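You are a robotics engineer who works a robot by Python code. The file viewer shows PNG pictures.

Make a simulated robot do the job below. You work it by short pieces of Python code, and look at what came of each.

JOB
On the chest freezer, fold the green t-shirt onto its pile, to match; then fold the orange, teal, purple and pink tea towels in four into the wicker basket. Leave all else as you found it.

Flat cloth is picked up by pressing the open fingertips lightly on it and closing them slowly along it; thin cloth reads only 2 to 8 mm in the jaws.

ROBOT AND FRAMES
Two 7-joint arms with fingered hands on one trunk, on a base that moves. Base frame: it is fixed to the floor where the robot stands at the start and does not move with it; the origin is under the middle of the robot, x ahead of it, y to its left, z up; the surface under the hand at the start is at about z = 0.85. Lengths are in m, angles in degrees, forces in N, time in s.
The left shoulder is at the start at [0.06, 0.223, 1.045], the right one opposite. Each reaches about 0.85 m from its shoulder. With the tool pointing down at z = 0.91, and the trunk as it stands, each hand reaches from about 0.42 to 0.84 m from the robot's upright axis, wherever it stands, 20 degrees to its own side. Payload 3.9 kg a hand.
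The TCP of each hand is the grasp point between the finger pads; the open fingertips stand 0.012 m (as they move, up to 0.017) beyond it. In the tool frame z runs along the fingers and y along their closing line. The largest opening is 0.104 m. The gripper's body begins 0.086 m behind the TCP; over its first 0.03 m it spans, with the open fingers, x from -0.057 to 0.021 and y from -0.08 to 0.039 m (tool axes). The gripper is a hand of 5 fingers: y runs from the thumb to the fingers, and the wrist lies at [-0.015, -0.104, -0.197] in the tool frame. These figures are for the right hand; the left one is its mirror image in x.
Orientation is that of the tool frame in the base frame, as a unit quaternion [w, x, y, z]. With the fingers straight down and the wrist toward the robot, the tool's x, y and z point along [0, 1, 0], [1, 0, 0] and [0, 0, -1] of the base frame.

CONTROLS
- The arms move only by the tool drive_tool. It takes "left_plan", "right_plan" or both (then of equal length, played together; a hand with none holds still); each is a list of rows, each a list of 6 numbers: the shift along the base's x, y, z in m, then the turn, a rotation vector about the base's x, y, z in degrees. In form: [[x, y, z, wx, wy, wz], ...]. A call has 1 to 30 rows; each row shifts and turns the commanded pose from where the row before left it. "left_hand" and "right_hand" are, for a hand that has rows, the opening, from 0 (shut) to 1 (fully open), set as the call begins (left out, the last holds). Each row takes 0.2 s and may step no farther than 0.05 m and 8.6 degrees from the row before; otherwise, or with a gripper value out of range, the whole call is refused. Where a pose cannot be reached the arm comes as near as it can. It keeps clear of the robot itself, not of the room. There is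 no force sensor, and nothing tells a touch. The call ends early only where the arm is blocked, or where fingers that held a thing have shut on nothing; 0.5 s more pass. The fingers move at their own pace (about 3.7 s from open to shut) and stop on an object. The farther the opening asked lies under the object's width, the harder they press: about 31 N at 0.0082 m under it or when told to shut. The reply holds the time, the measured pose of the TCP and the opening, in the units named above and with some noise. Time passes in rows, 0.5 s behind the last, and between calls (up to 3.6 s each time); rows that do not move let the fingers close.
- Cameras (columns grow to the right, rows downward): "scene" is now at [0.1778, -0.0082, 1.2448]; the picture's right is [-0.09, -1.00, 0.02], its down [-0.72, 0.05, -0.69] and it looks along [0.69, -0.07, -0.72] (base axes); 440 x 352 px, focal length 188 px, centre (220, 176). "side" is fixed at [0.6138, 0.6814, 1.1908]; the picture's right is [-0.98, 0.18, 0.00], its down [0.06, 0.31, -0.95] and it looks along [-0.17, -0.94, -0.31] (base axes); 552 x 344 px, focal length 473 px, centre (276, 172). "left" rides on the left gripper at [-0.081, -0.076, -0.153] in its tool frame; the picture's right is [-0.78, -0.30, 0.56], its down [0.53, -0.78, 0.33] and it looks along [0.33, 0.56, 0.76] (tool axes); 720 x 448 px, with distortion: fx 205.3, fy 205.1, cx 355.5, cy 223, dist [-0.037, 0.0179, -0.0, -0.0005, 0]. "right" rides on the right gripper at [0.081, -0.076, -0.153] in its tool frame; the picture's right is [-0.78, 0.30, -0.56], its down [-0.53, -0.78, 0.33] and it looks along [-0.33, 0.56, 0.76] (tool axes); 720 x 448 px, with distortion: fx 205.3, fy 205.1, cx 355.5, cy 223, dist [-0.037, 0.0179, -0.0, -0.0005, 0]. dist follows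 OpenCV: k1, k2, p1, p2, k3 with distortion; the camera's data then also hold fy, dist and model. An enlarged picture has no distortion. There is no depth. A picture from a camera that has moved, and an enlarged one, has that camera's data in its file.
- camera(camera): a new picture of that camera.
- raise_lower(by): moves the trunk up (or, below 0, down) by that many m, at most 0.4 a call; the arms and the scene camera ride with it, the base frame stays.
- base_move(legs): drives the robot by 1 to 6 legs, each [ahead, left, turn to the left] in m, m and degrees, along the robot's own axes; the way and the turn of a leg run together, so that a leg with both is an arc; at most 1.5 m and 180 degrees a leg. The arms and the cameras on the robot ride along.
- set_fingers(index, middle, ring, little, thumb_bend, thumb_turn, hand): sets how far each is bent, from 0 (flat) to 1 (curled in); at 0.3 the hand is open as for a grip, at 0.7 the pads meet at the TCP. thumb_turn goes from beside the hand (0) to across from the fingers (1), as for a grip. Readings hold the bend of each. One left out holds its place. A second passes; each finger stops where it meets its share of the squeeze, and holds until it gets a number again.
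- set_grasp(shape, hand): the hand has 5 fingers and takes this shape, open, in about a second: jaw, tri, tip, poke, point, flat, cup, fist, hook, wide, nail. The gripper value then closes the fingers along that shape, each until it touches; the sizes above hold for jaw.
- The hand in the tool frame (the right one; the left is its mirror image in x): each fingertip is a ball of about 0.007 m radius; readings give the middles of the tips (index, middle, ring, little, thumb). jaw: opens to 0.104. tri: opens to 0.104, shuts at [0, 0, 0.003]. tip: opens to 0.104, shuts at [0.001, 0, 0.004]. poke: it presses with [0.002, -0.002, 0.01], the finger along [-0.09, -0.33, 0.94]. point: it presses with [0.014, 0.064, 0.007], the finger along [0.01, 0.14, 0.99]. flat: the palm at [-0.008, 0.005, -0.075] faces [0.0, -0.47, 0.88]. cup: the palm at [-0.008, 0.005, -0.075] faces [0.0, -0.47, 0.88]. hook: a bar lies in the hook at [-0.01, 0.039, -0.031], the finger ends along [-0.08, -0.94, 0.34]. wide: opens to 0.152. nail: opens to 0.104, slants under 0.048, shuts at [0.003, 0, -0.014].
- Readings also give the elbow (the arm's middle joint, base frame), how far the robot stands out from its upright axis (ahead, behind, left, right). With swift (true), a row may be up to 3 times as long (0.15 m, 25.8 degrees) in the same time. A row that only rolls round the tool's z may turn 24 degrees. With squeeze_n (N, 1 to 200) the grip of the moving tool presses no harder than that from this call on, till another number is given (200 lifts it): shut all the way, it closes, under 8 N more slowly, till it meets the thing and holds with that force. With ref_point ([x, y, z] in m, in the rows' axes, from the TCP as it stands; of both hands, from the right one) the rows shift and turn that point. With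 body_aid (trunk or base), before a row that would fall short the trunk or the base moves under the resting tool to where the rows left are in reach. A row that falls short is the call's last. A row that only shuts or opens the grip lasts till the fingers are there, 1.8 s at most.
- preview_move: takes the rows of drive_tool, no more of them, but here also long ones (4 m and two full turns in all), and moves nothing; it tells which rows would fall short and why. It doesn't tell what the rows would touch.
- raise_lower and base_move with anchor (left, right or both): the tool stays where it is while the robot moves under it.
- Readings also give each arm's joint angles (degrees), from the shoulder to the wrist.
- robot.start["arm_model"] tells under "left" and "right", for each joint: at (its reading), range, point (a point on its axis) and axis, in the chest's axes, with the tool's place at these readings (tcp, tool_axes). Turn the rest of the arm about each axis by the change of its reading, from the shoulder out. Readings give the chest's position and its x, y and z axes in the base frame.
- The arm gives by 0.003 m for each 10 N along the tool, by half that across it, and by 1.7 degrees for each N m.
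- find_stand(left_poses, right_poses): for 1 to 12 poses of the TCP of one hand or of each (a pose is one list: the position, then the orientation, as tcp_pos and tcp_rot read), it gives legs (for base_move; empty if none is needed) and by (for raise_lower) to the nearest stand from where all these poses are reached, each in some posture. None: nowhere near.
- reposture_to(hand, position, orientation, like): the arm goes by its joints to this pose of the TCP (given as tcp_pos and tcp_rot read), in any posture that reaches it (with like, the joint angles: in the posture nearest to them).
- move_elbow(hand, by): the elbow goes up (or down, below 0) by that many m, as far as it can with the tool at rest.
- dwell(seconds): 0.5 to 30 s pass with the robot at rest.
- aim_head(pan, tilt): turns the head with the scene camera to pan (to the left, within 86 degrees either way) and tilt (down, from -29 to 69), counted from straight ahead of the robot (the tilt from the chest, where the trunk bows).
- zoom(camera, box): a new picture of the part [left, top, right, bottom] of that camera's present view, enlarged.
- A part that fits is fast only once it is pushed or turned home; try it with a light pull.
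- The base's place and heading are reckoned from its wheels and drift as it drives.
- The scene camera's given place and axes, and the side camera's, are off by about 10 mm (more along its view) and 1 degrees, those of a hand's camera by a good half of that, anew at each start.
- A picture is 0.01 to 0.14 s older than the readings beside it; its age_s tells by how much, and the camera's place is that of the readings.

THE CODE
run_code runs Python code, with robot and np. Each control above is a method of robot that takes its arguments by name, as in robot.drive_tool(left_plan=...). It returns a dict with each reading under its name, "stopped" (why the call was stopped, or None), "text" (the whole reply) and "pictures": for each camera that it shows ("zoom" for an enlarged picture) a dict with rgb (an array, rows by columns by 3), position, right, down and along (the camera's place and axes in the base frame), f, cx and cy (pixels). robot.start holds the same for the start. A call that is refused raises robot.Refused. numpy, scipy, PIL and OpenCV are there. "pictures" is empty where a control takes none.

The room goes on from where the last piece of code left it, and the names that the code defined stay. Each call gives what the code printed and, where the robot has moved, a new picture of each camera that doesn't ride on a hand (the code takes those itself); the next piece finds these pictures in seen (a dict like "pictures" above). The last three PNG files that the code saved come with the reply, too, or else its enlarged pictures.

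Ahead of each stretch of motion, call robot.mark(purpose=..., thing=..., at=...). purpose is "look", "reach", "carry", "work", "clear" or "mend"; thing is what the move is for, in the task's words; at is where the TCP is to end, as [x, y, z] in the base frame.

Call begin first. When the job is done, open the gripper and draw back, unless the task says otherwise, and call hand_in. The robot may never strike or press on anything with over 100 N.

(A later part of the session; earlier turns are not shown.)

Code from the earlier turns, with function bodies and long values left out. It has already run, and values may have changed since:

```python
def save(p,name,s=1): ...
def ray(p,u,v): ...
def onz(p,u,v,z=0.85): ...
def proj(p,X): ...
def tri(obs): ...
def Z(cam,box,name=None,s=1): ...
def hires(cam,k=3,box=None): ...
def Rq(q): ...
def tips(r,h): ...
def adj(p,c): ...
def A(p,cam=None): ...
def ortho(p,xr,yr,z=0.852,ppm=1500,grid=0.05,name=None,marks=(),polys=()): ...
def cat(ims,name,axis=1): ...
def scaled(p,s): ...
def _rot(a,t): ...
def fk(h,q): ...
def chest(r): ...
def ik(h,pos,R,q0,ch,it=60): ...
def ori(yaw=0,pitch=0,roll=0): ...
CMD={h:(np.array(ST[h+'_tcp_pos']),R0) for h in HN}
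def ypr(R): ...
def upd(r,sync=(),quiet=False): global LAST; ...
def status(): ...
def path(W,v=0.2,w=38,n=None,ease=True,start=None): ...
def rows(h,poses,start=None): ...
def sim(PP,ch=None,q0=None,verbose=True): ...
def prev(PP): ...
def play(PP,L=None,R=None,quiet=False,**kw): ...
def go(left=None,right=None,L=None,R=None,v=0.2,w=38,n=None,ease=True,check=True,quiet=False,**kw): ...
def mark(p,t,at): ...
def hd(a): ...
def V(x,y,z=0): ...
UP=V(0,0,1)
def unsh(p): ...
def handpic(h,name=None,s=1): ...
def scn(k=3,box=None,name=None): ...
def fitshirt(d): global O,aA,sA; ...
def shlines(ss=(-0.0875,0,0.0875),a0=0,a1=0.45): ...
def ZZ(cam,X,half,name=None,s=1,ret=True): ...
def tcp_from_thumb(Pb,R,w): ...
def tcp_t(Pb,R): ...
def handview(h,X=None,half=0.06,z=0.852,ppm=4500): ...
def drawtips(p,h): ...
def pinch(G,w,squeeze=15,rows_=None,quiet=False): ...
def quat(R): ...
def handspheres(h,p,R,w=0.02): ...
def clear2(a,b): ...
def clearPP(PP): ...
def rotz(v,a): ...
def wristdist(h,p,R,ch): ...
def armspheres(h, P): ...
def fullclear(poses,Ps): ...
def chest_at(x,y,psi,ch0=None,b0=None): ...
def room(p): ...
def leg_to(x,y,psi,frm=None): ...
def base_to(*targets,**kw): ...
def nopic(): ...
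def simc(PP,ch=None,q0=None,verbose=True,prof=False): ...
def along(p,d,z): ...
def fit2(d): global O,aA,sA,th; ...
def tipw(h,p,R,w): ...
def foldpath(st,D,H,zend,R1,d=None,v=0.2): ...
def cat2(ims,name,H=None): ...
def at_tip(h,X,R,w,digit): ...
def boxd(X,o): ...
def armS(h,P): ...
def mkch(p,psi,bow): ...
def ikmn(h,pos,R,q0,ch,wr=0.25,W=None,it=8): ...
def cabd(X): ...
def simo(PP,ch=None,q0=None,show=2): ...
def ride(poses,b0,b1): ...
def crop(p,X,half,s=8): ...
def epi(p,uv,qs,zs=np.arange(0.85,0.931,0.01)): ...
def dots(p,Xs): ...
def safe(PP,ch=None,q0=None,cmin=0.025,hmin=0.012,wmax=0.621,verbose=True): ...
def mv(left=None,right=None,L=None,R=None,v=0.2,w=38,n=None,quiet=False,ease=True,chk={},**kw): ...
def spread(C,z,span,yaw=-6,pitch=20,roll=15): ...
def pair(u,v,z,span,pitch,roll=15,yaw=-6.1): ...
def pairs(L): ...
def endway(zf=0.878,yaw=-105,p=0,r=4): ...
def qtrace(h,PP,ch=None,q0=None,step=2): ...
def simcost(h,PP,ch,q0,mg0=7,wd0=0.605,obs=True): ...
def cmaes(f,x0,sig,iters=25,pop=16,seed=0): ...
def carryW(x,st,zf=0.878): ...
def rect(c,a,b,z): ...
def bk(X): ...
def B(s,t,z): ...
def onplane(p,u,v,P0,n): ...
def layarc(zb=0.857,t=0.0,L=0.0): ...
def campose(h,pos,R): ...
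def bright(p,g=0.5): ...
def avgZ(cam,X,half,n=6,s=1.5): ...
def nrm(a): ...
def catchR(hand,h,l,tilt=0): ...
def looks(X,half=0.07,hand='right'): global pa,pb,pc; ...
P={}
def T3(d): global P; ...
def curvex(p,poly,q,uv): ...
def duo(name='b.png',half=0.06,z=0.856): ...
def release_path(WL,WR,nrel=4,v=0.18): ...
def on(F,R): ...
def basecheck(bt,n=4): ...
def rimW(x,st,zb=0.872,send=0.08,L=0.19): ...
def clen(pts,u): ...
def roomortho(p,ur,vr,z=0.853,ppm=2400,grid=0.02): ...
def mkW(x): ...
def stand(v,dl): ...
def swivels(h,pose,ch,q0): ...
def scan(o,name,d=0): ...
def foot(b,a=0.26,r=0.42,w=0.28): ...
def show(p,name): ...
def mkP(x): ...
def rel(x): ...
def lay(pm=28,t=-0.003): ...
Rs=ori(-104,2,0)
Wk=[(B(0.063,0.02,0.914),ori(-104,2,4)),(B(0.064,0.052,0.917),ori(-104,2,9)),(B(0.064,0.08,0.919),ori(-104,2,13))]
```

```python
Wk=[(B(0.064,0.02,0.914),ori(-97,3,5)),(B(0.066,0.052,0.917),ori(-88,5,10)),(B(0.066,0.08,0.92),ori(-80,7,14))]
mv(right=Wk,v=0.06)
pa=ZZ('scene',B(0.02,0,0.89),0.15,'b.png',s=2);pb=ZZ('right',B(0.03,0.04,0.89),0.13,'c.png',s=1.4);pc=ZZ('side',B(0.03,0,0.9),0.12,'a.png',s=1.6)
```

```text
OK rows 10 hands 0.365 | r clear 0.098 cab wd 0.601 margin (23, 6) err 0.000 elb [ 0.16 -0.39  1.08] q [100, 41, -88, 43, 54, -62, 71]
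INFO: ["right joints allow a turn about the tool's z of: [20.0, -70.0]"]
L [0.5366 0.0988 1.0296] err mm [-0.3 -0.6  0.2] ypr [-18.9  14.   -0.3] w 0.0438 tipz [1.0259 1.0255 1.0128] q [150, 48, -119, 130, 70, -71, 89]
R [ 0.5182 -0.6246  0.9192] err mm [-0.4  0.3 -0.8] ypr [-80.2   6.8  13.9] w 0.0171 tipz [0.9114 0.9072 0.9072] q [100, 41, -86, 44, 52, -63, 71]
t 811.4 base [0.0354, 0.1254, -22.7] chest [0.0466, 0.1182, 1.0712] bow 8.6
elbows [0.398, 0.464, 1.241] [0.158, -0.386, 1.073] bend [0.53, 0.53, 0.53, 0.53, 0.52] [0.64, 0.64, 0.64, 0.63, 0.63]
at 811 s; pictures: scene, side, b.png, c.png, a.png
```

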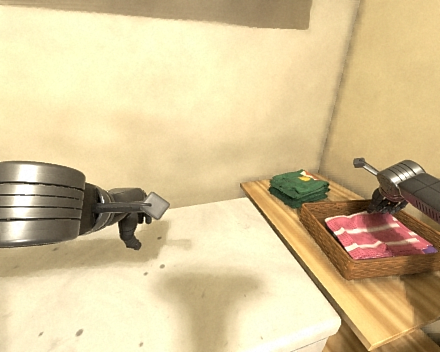

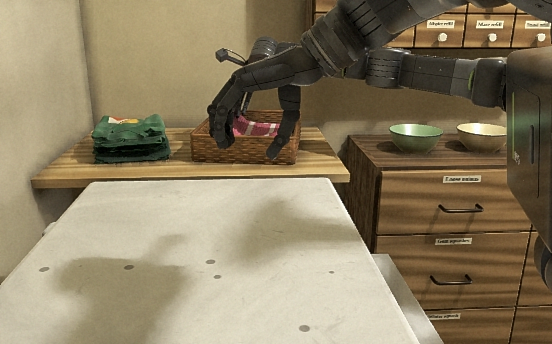

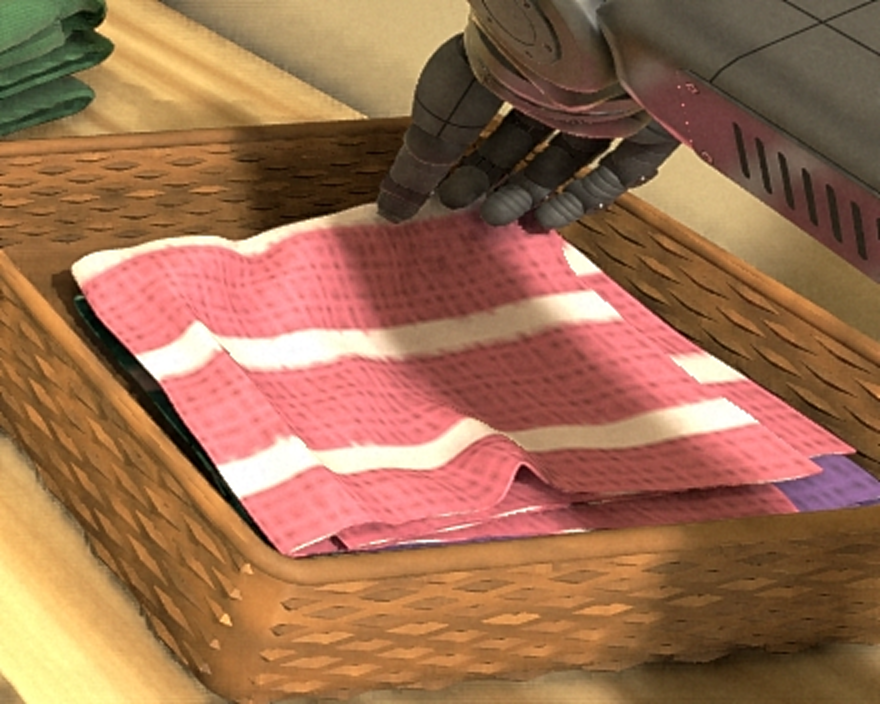

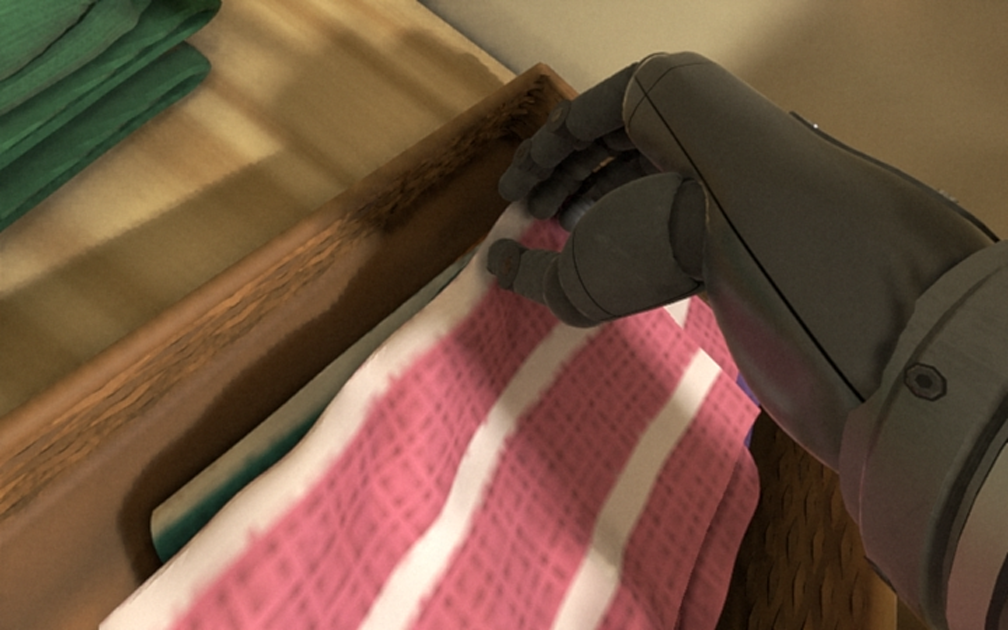

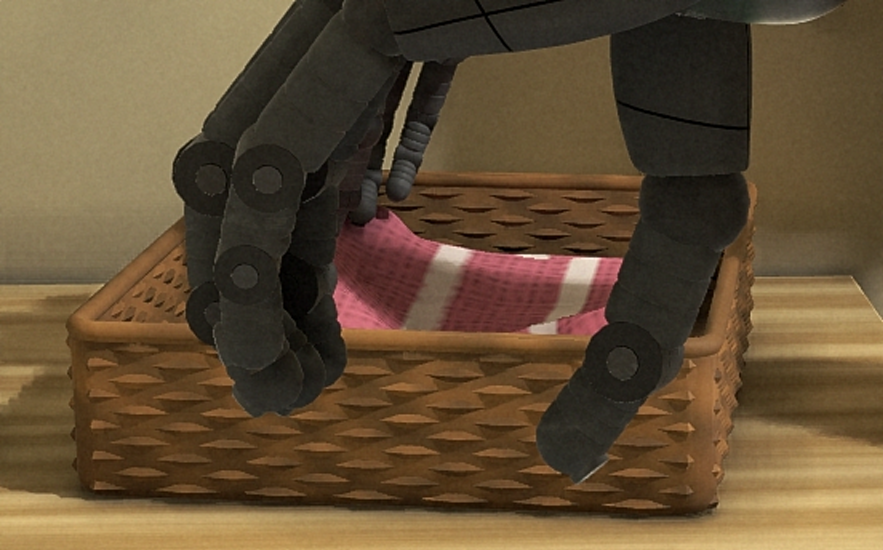

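```python
Rp=ori(-80,5,10)
mv(right=[(B(0.07,0.082,0.897),Rp)],v=0.04,quiet=True)
mark('clear','pink tea towel',B(0.0,0.0,1.02))
mv(right=[(B(0.068,0.082,0.935),Rp),(B(0.04,0.05,0.985),ori(-76,5,7)),(B(0.0,0.0,1.02),ori(-70,5,3))],v=0.1)
pa=ZZ('scene',B(0.01,0,0.89),0.16,'b.png',s=2);pb=ZZ('right',B(0.0,0.0,0.89),0.15,'c.png',s=1.4);pc=ZZ('side',B(0.03,0,0.9),0.12,'a.png',s=1.6)
```

```text
OK rows 4 hands 0.357 | r clear 0.097 basket wd 0.617 margin (17, 4) err 0.000 elb [ 0.19 -0.37  1.07] q [99, 35, -86, 32, 55, -62, 64]
INFO: ["right joints allow a turn about the tool's z of: [10.0, -50.0]"]
OK rows 10 hands 0.354 | r clear 0.105 basket wd 0.618 margin (16, 4) err 0.000 elb [ 0.11 -0.41  1.12] q [112, 50, -85, 70, 56, -87, 65]
INFO: ["right joints allow a turn about the tool's z of: [60.0, -100.0]"]
L [0.5369 0.0987 1.0297] err mm [ 0.  -0.7  0.3] ypr [-18.9  14.   -0.3] w 0.0438 tipz [1.026  1.0256 1.0129] q [149, 48, -119, 130, 70, -71, 89]
R [ 0.4587 -0.5396  1.02  ] err mm [-0.3  0.4  0. ] ypr [-70.    5.    2.8] w 0.0171 tipz [1.0105 1.0095 1.0083] q [114, 50, -89, 71, 57, -86, 66]
t 815.1 base [0.0354, 0.1254, -22.7] chest [0.0464, 0.1183, 1.0714] bow 8.5
elbows [0.399, 0.463, 1.242] [0.102, -0.406, 1.126] bend [0.53, 0.53, 0.53, 0.53, 0.52] [0.64, 0.64, 0.64, 0.63, 0.63]
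at 815 s; pictures: scene, side, b.png, c.png, a.png
```

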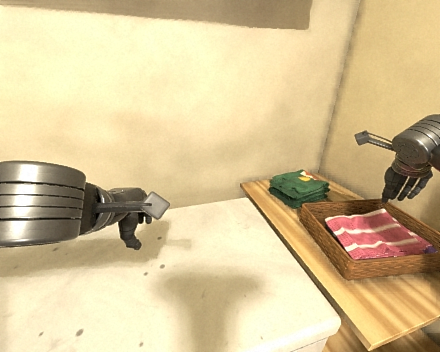

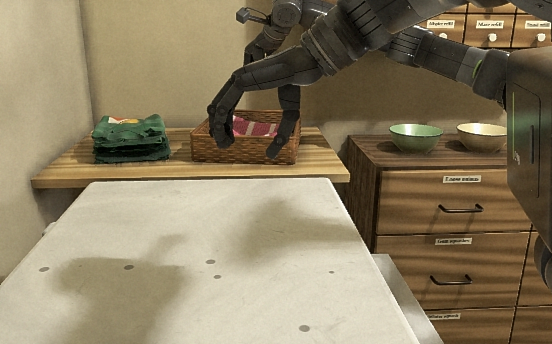

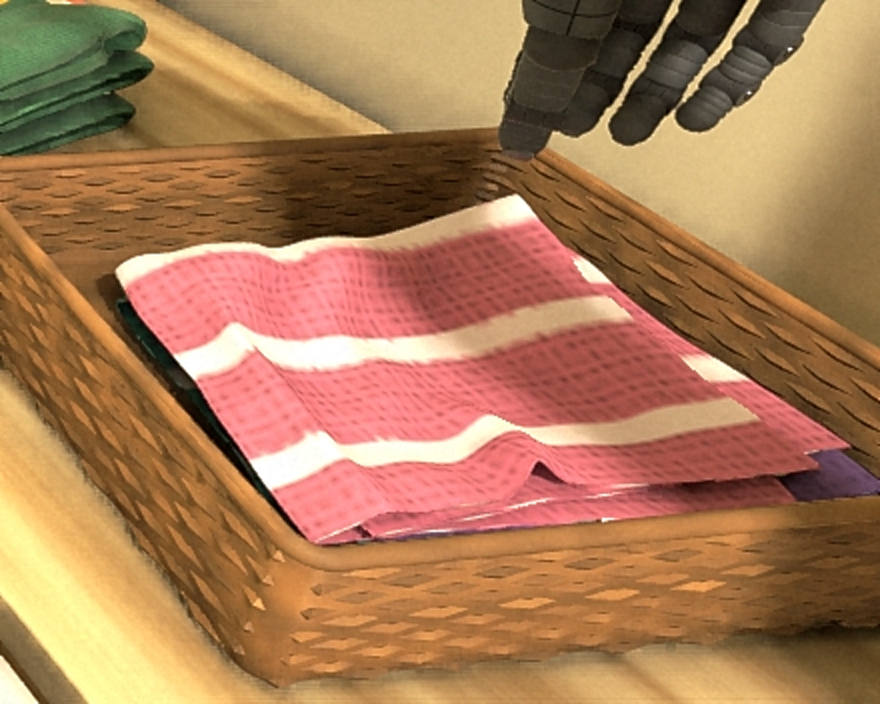

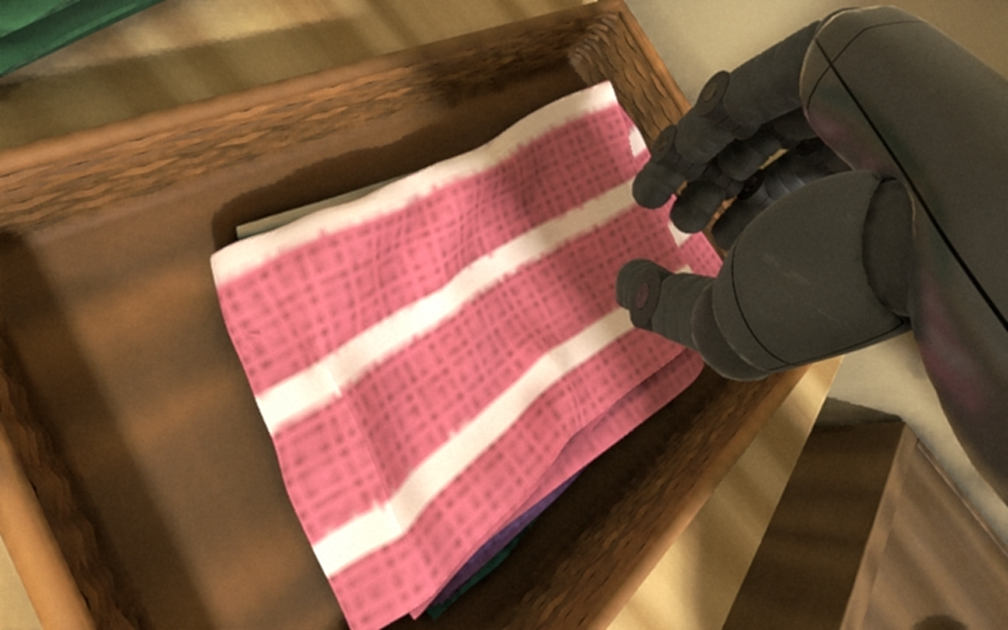

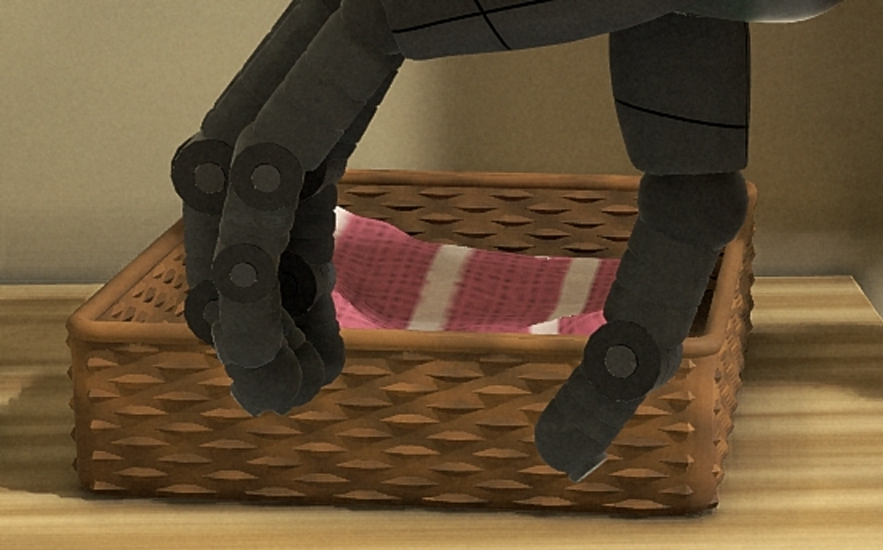

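```python
T3({'crease+t':[(pa,115,270),(pb,210,258)],'tail+t':[(pa,517,195),(pb,611,82)],'s2 crease':[(pa,175,354),(pb,256,396)],'s1 crease':[(pa,250,458),(pb,313,546)]})
for k in P: print(k,bk(P[k]))
for nm,uv,z in [('crease-t',(312,541),0.885),('L4 corner',(817,467),0.892),('L3 corner',(849,448),0.887),('L1 corner',(800,505),0.88)]: print(nm,bk(onz(pa,*uv,z)))
print('rim',bk(onz(pa,330,556,0.92)),bk(onz(pb,620,5,0.92)))
Xp=V(0.765,-0.545,0.89)
save(avgZ('scene',Xp,0.16,n=3,s=2),'a.png');save(avgZ('side',Xp,0.12,n=3,s=1.6),'b.png');save(avgZ('right',Xp,0.15,n=3,s=1.4),'c.png')
```

```text
crease+t [ 0.563 -0.472  0.88 ] [[0.4, 0.2], [-0.5, -0.1]]
tail+t [ 0.51  -0.677  0.911] [[3.0, -0.4], [-2.0, 0.0]]
s2 crease [ 0.509 -0.451  0.878] [[0.1, 0.0], [-0.1, -0.0]]
s1 crease [ 0.452 -0.43   0.874] [[1.4, 0.4], [-1.4, -0.0]]
crease+t [-0.093  0.083  0.88 ]
tail+t [0.118 0.085 0.911]
s2 crease [-0.099  0.024  0.878]
s1 crease [-0.104 -0.036  0.874]
crease-t [-0.119 -0.086  0.885]
L4 corner [ 0.105 -0.075  0.892]
L3 corner [ 0.137 -0.063  0.887]
L1 corner [ 0.095 -0.083  0.88 ]
rim [-0.149 -0.12   0.92 ] [0.153 0.129 0.92 ]
at 815 s; pictures: a.png, b.png, c.png
```

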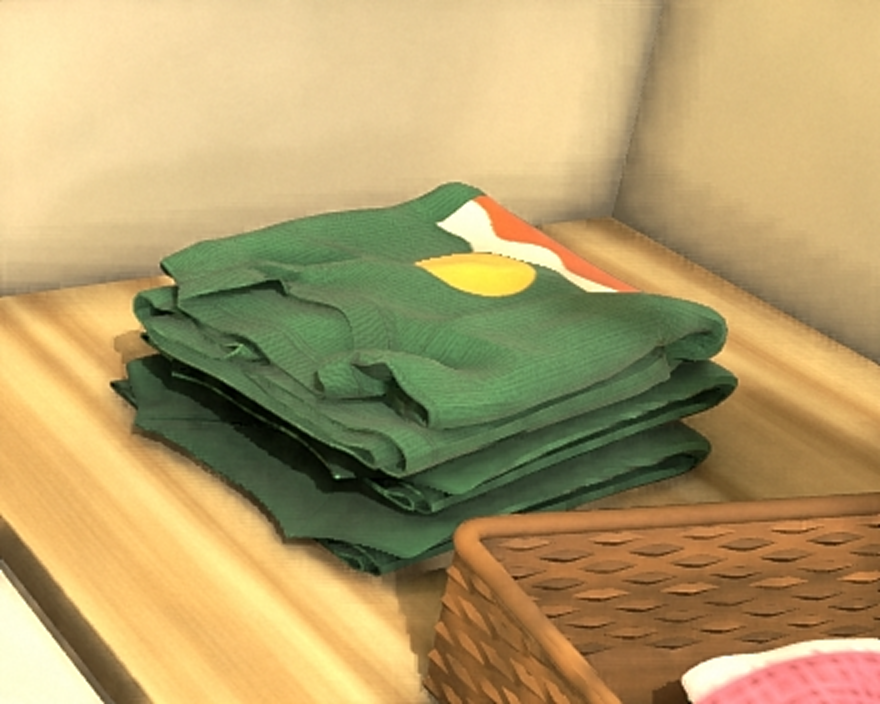

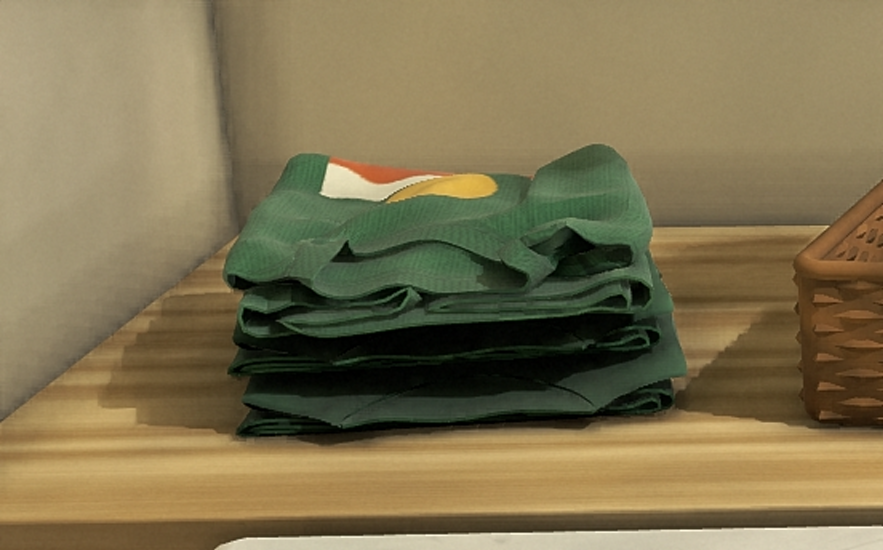

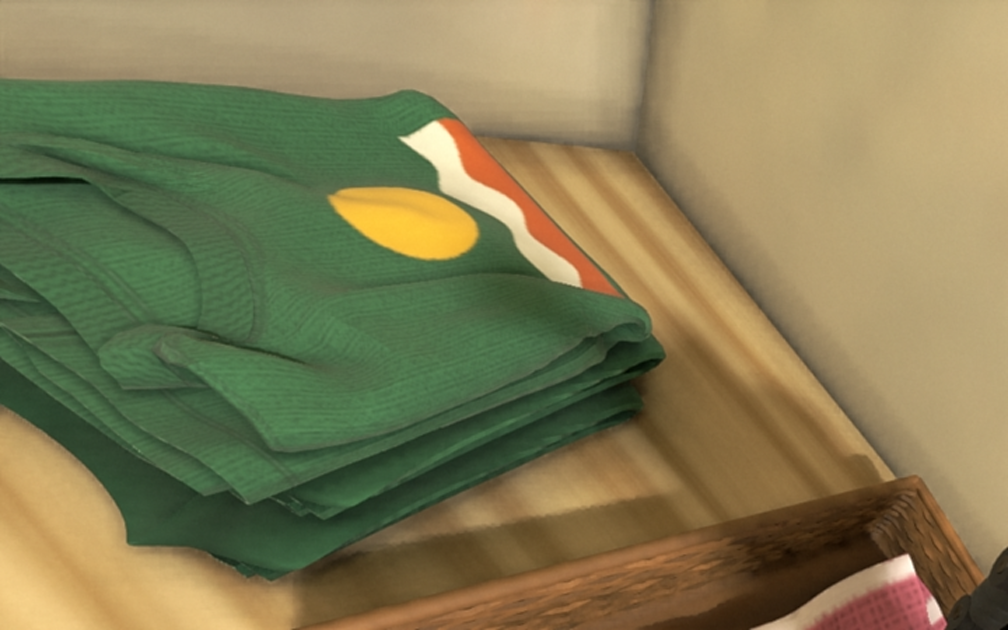

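```python
WR=[(B(-0.10,-0.01,1.05),ori(-48,9,1)),(V(0.44,-0.28,1.07),ori(-22,14,0))]
pL,RL=CMD['left'];WL=[(pL+UP*0.015,RL),(pL+UP*0.04,RL)]
mark('clear','pink tea towel',WR[-1][0])
mv(left=WL,right=WR,v=0.11,L=1.0,R=1.0)
X=B(0.0,0.1,0.89)
save(avgZ('scene',X,0.27,n=3,s=2),'a.png');save(avgZ('side',X,0.22,n=3,s=1.6),'b.png');handpic('right','c.png',1.4)
```

```text
OK rows 14 hands 0.176 | l clear 0.232 top wd 0.323 margin (14, 4) err 0.000 elb [0.39 0.47 1.25] q [153, 47, -116, 126, 77, -72, 83] | r clear 0.096 cab wd 0.532 margin (28, 4) err 0.000 elb [ 0.07 -0.41  1.14] q [119, 55, -81, 115, 67, -82, 60]
INFO: ["left joints allow a turn about the tool's z of: [230.0, -130.0]", "right joints allow a turn about the tool's z of: [140.0, -200.0]"]
L [0.5369 0.0987 1.0695] err mm [ 0.  -0.7  0.1] ypr [-18.9  14.   -0.3] w 0.0974 tipz [1.0733 1.0731 1.0469] q [150, 48, -112, 126, 76, -75, 82]
R [ 0.4395 -0.2792  1.069 ] err mm [-0.5  0.8 -1. ] ypr [-21.9  13.7  -0.4] w 0.1018 tipz [1.0725 1.072  1.0467] q [119, 55, -81, 116, 68, -83, 59]
t 818.3 base [0.0354, 0.1254, -22.7] chest [0.0464, 0.1187, 1.0704] bow 8.6
elbows [0.396, 0.466, 1.241] [0.07, -0.413, 1.138] bend [0.31, 0.3, 0.3, 0.3, 0.34] [0.31, 0.3, 0.3, 0.3, 0.3]
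at 820 s; pictures: scene, side, a.png, b.png, c.png
```

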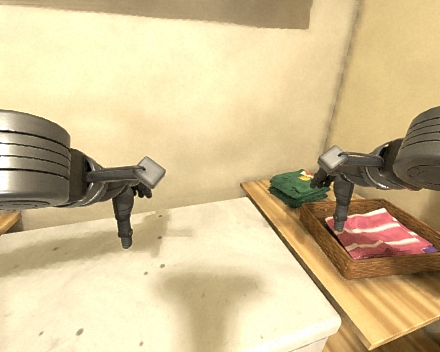

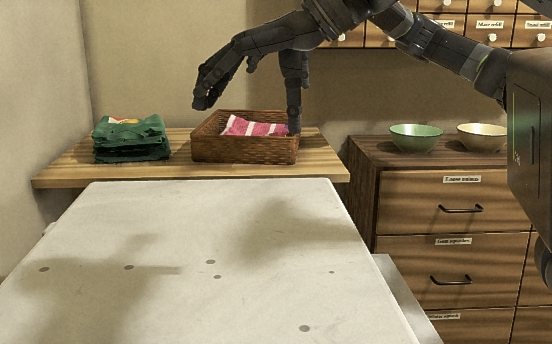

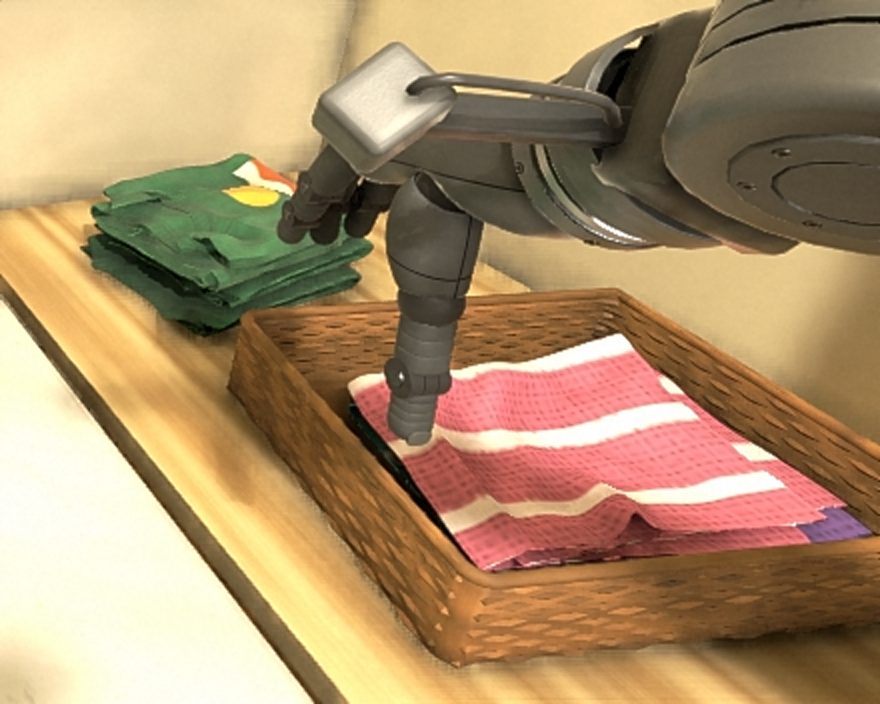

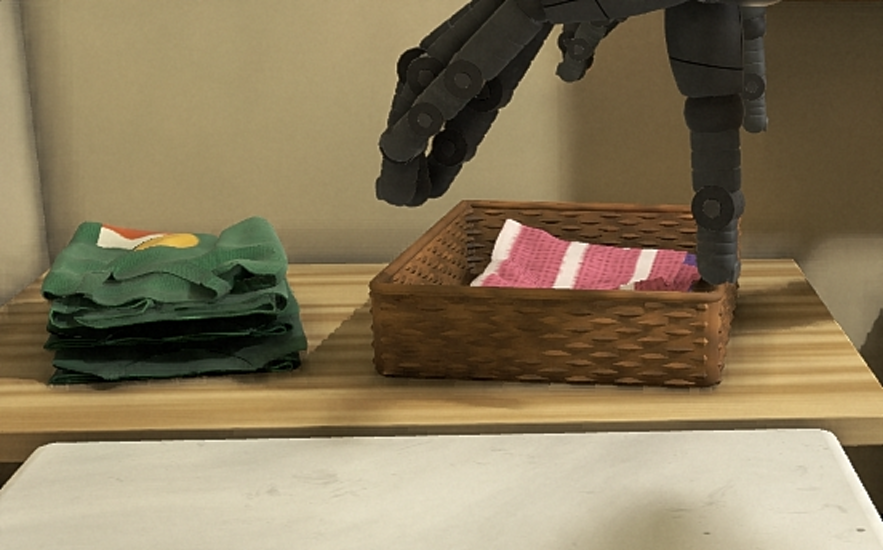

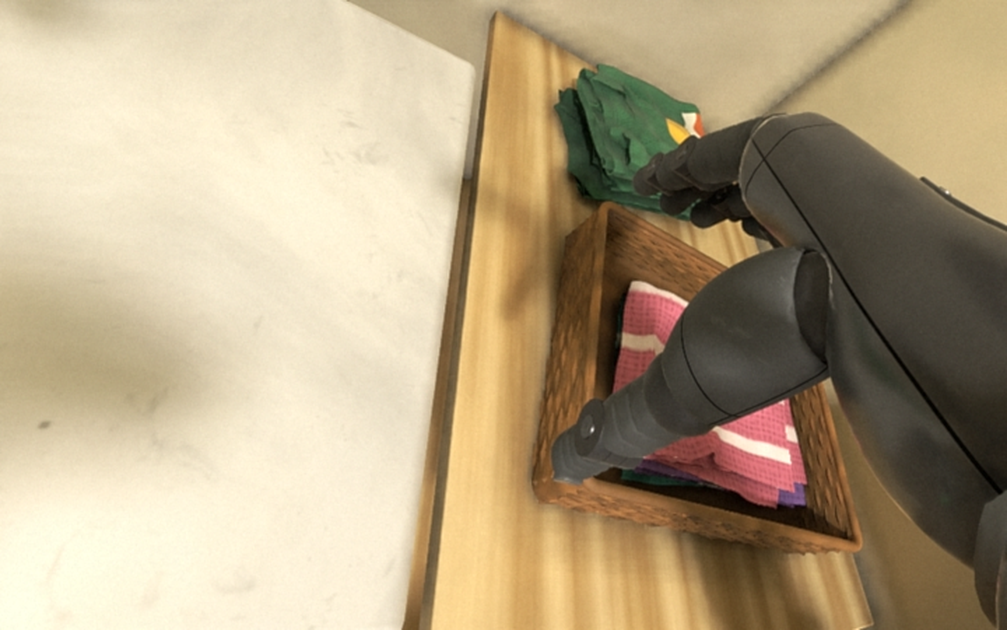

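Request:
hand_in()

```text
Handed in.
```

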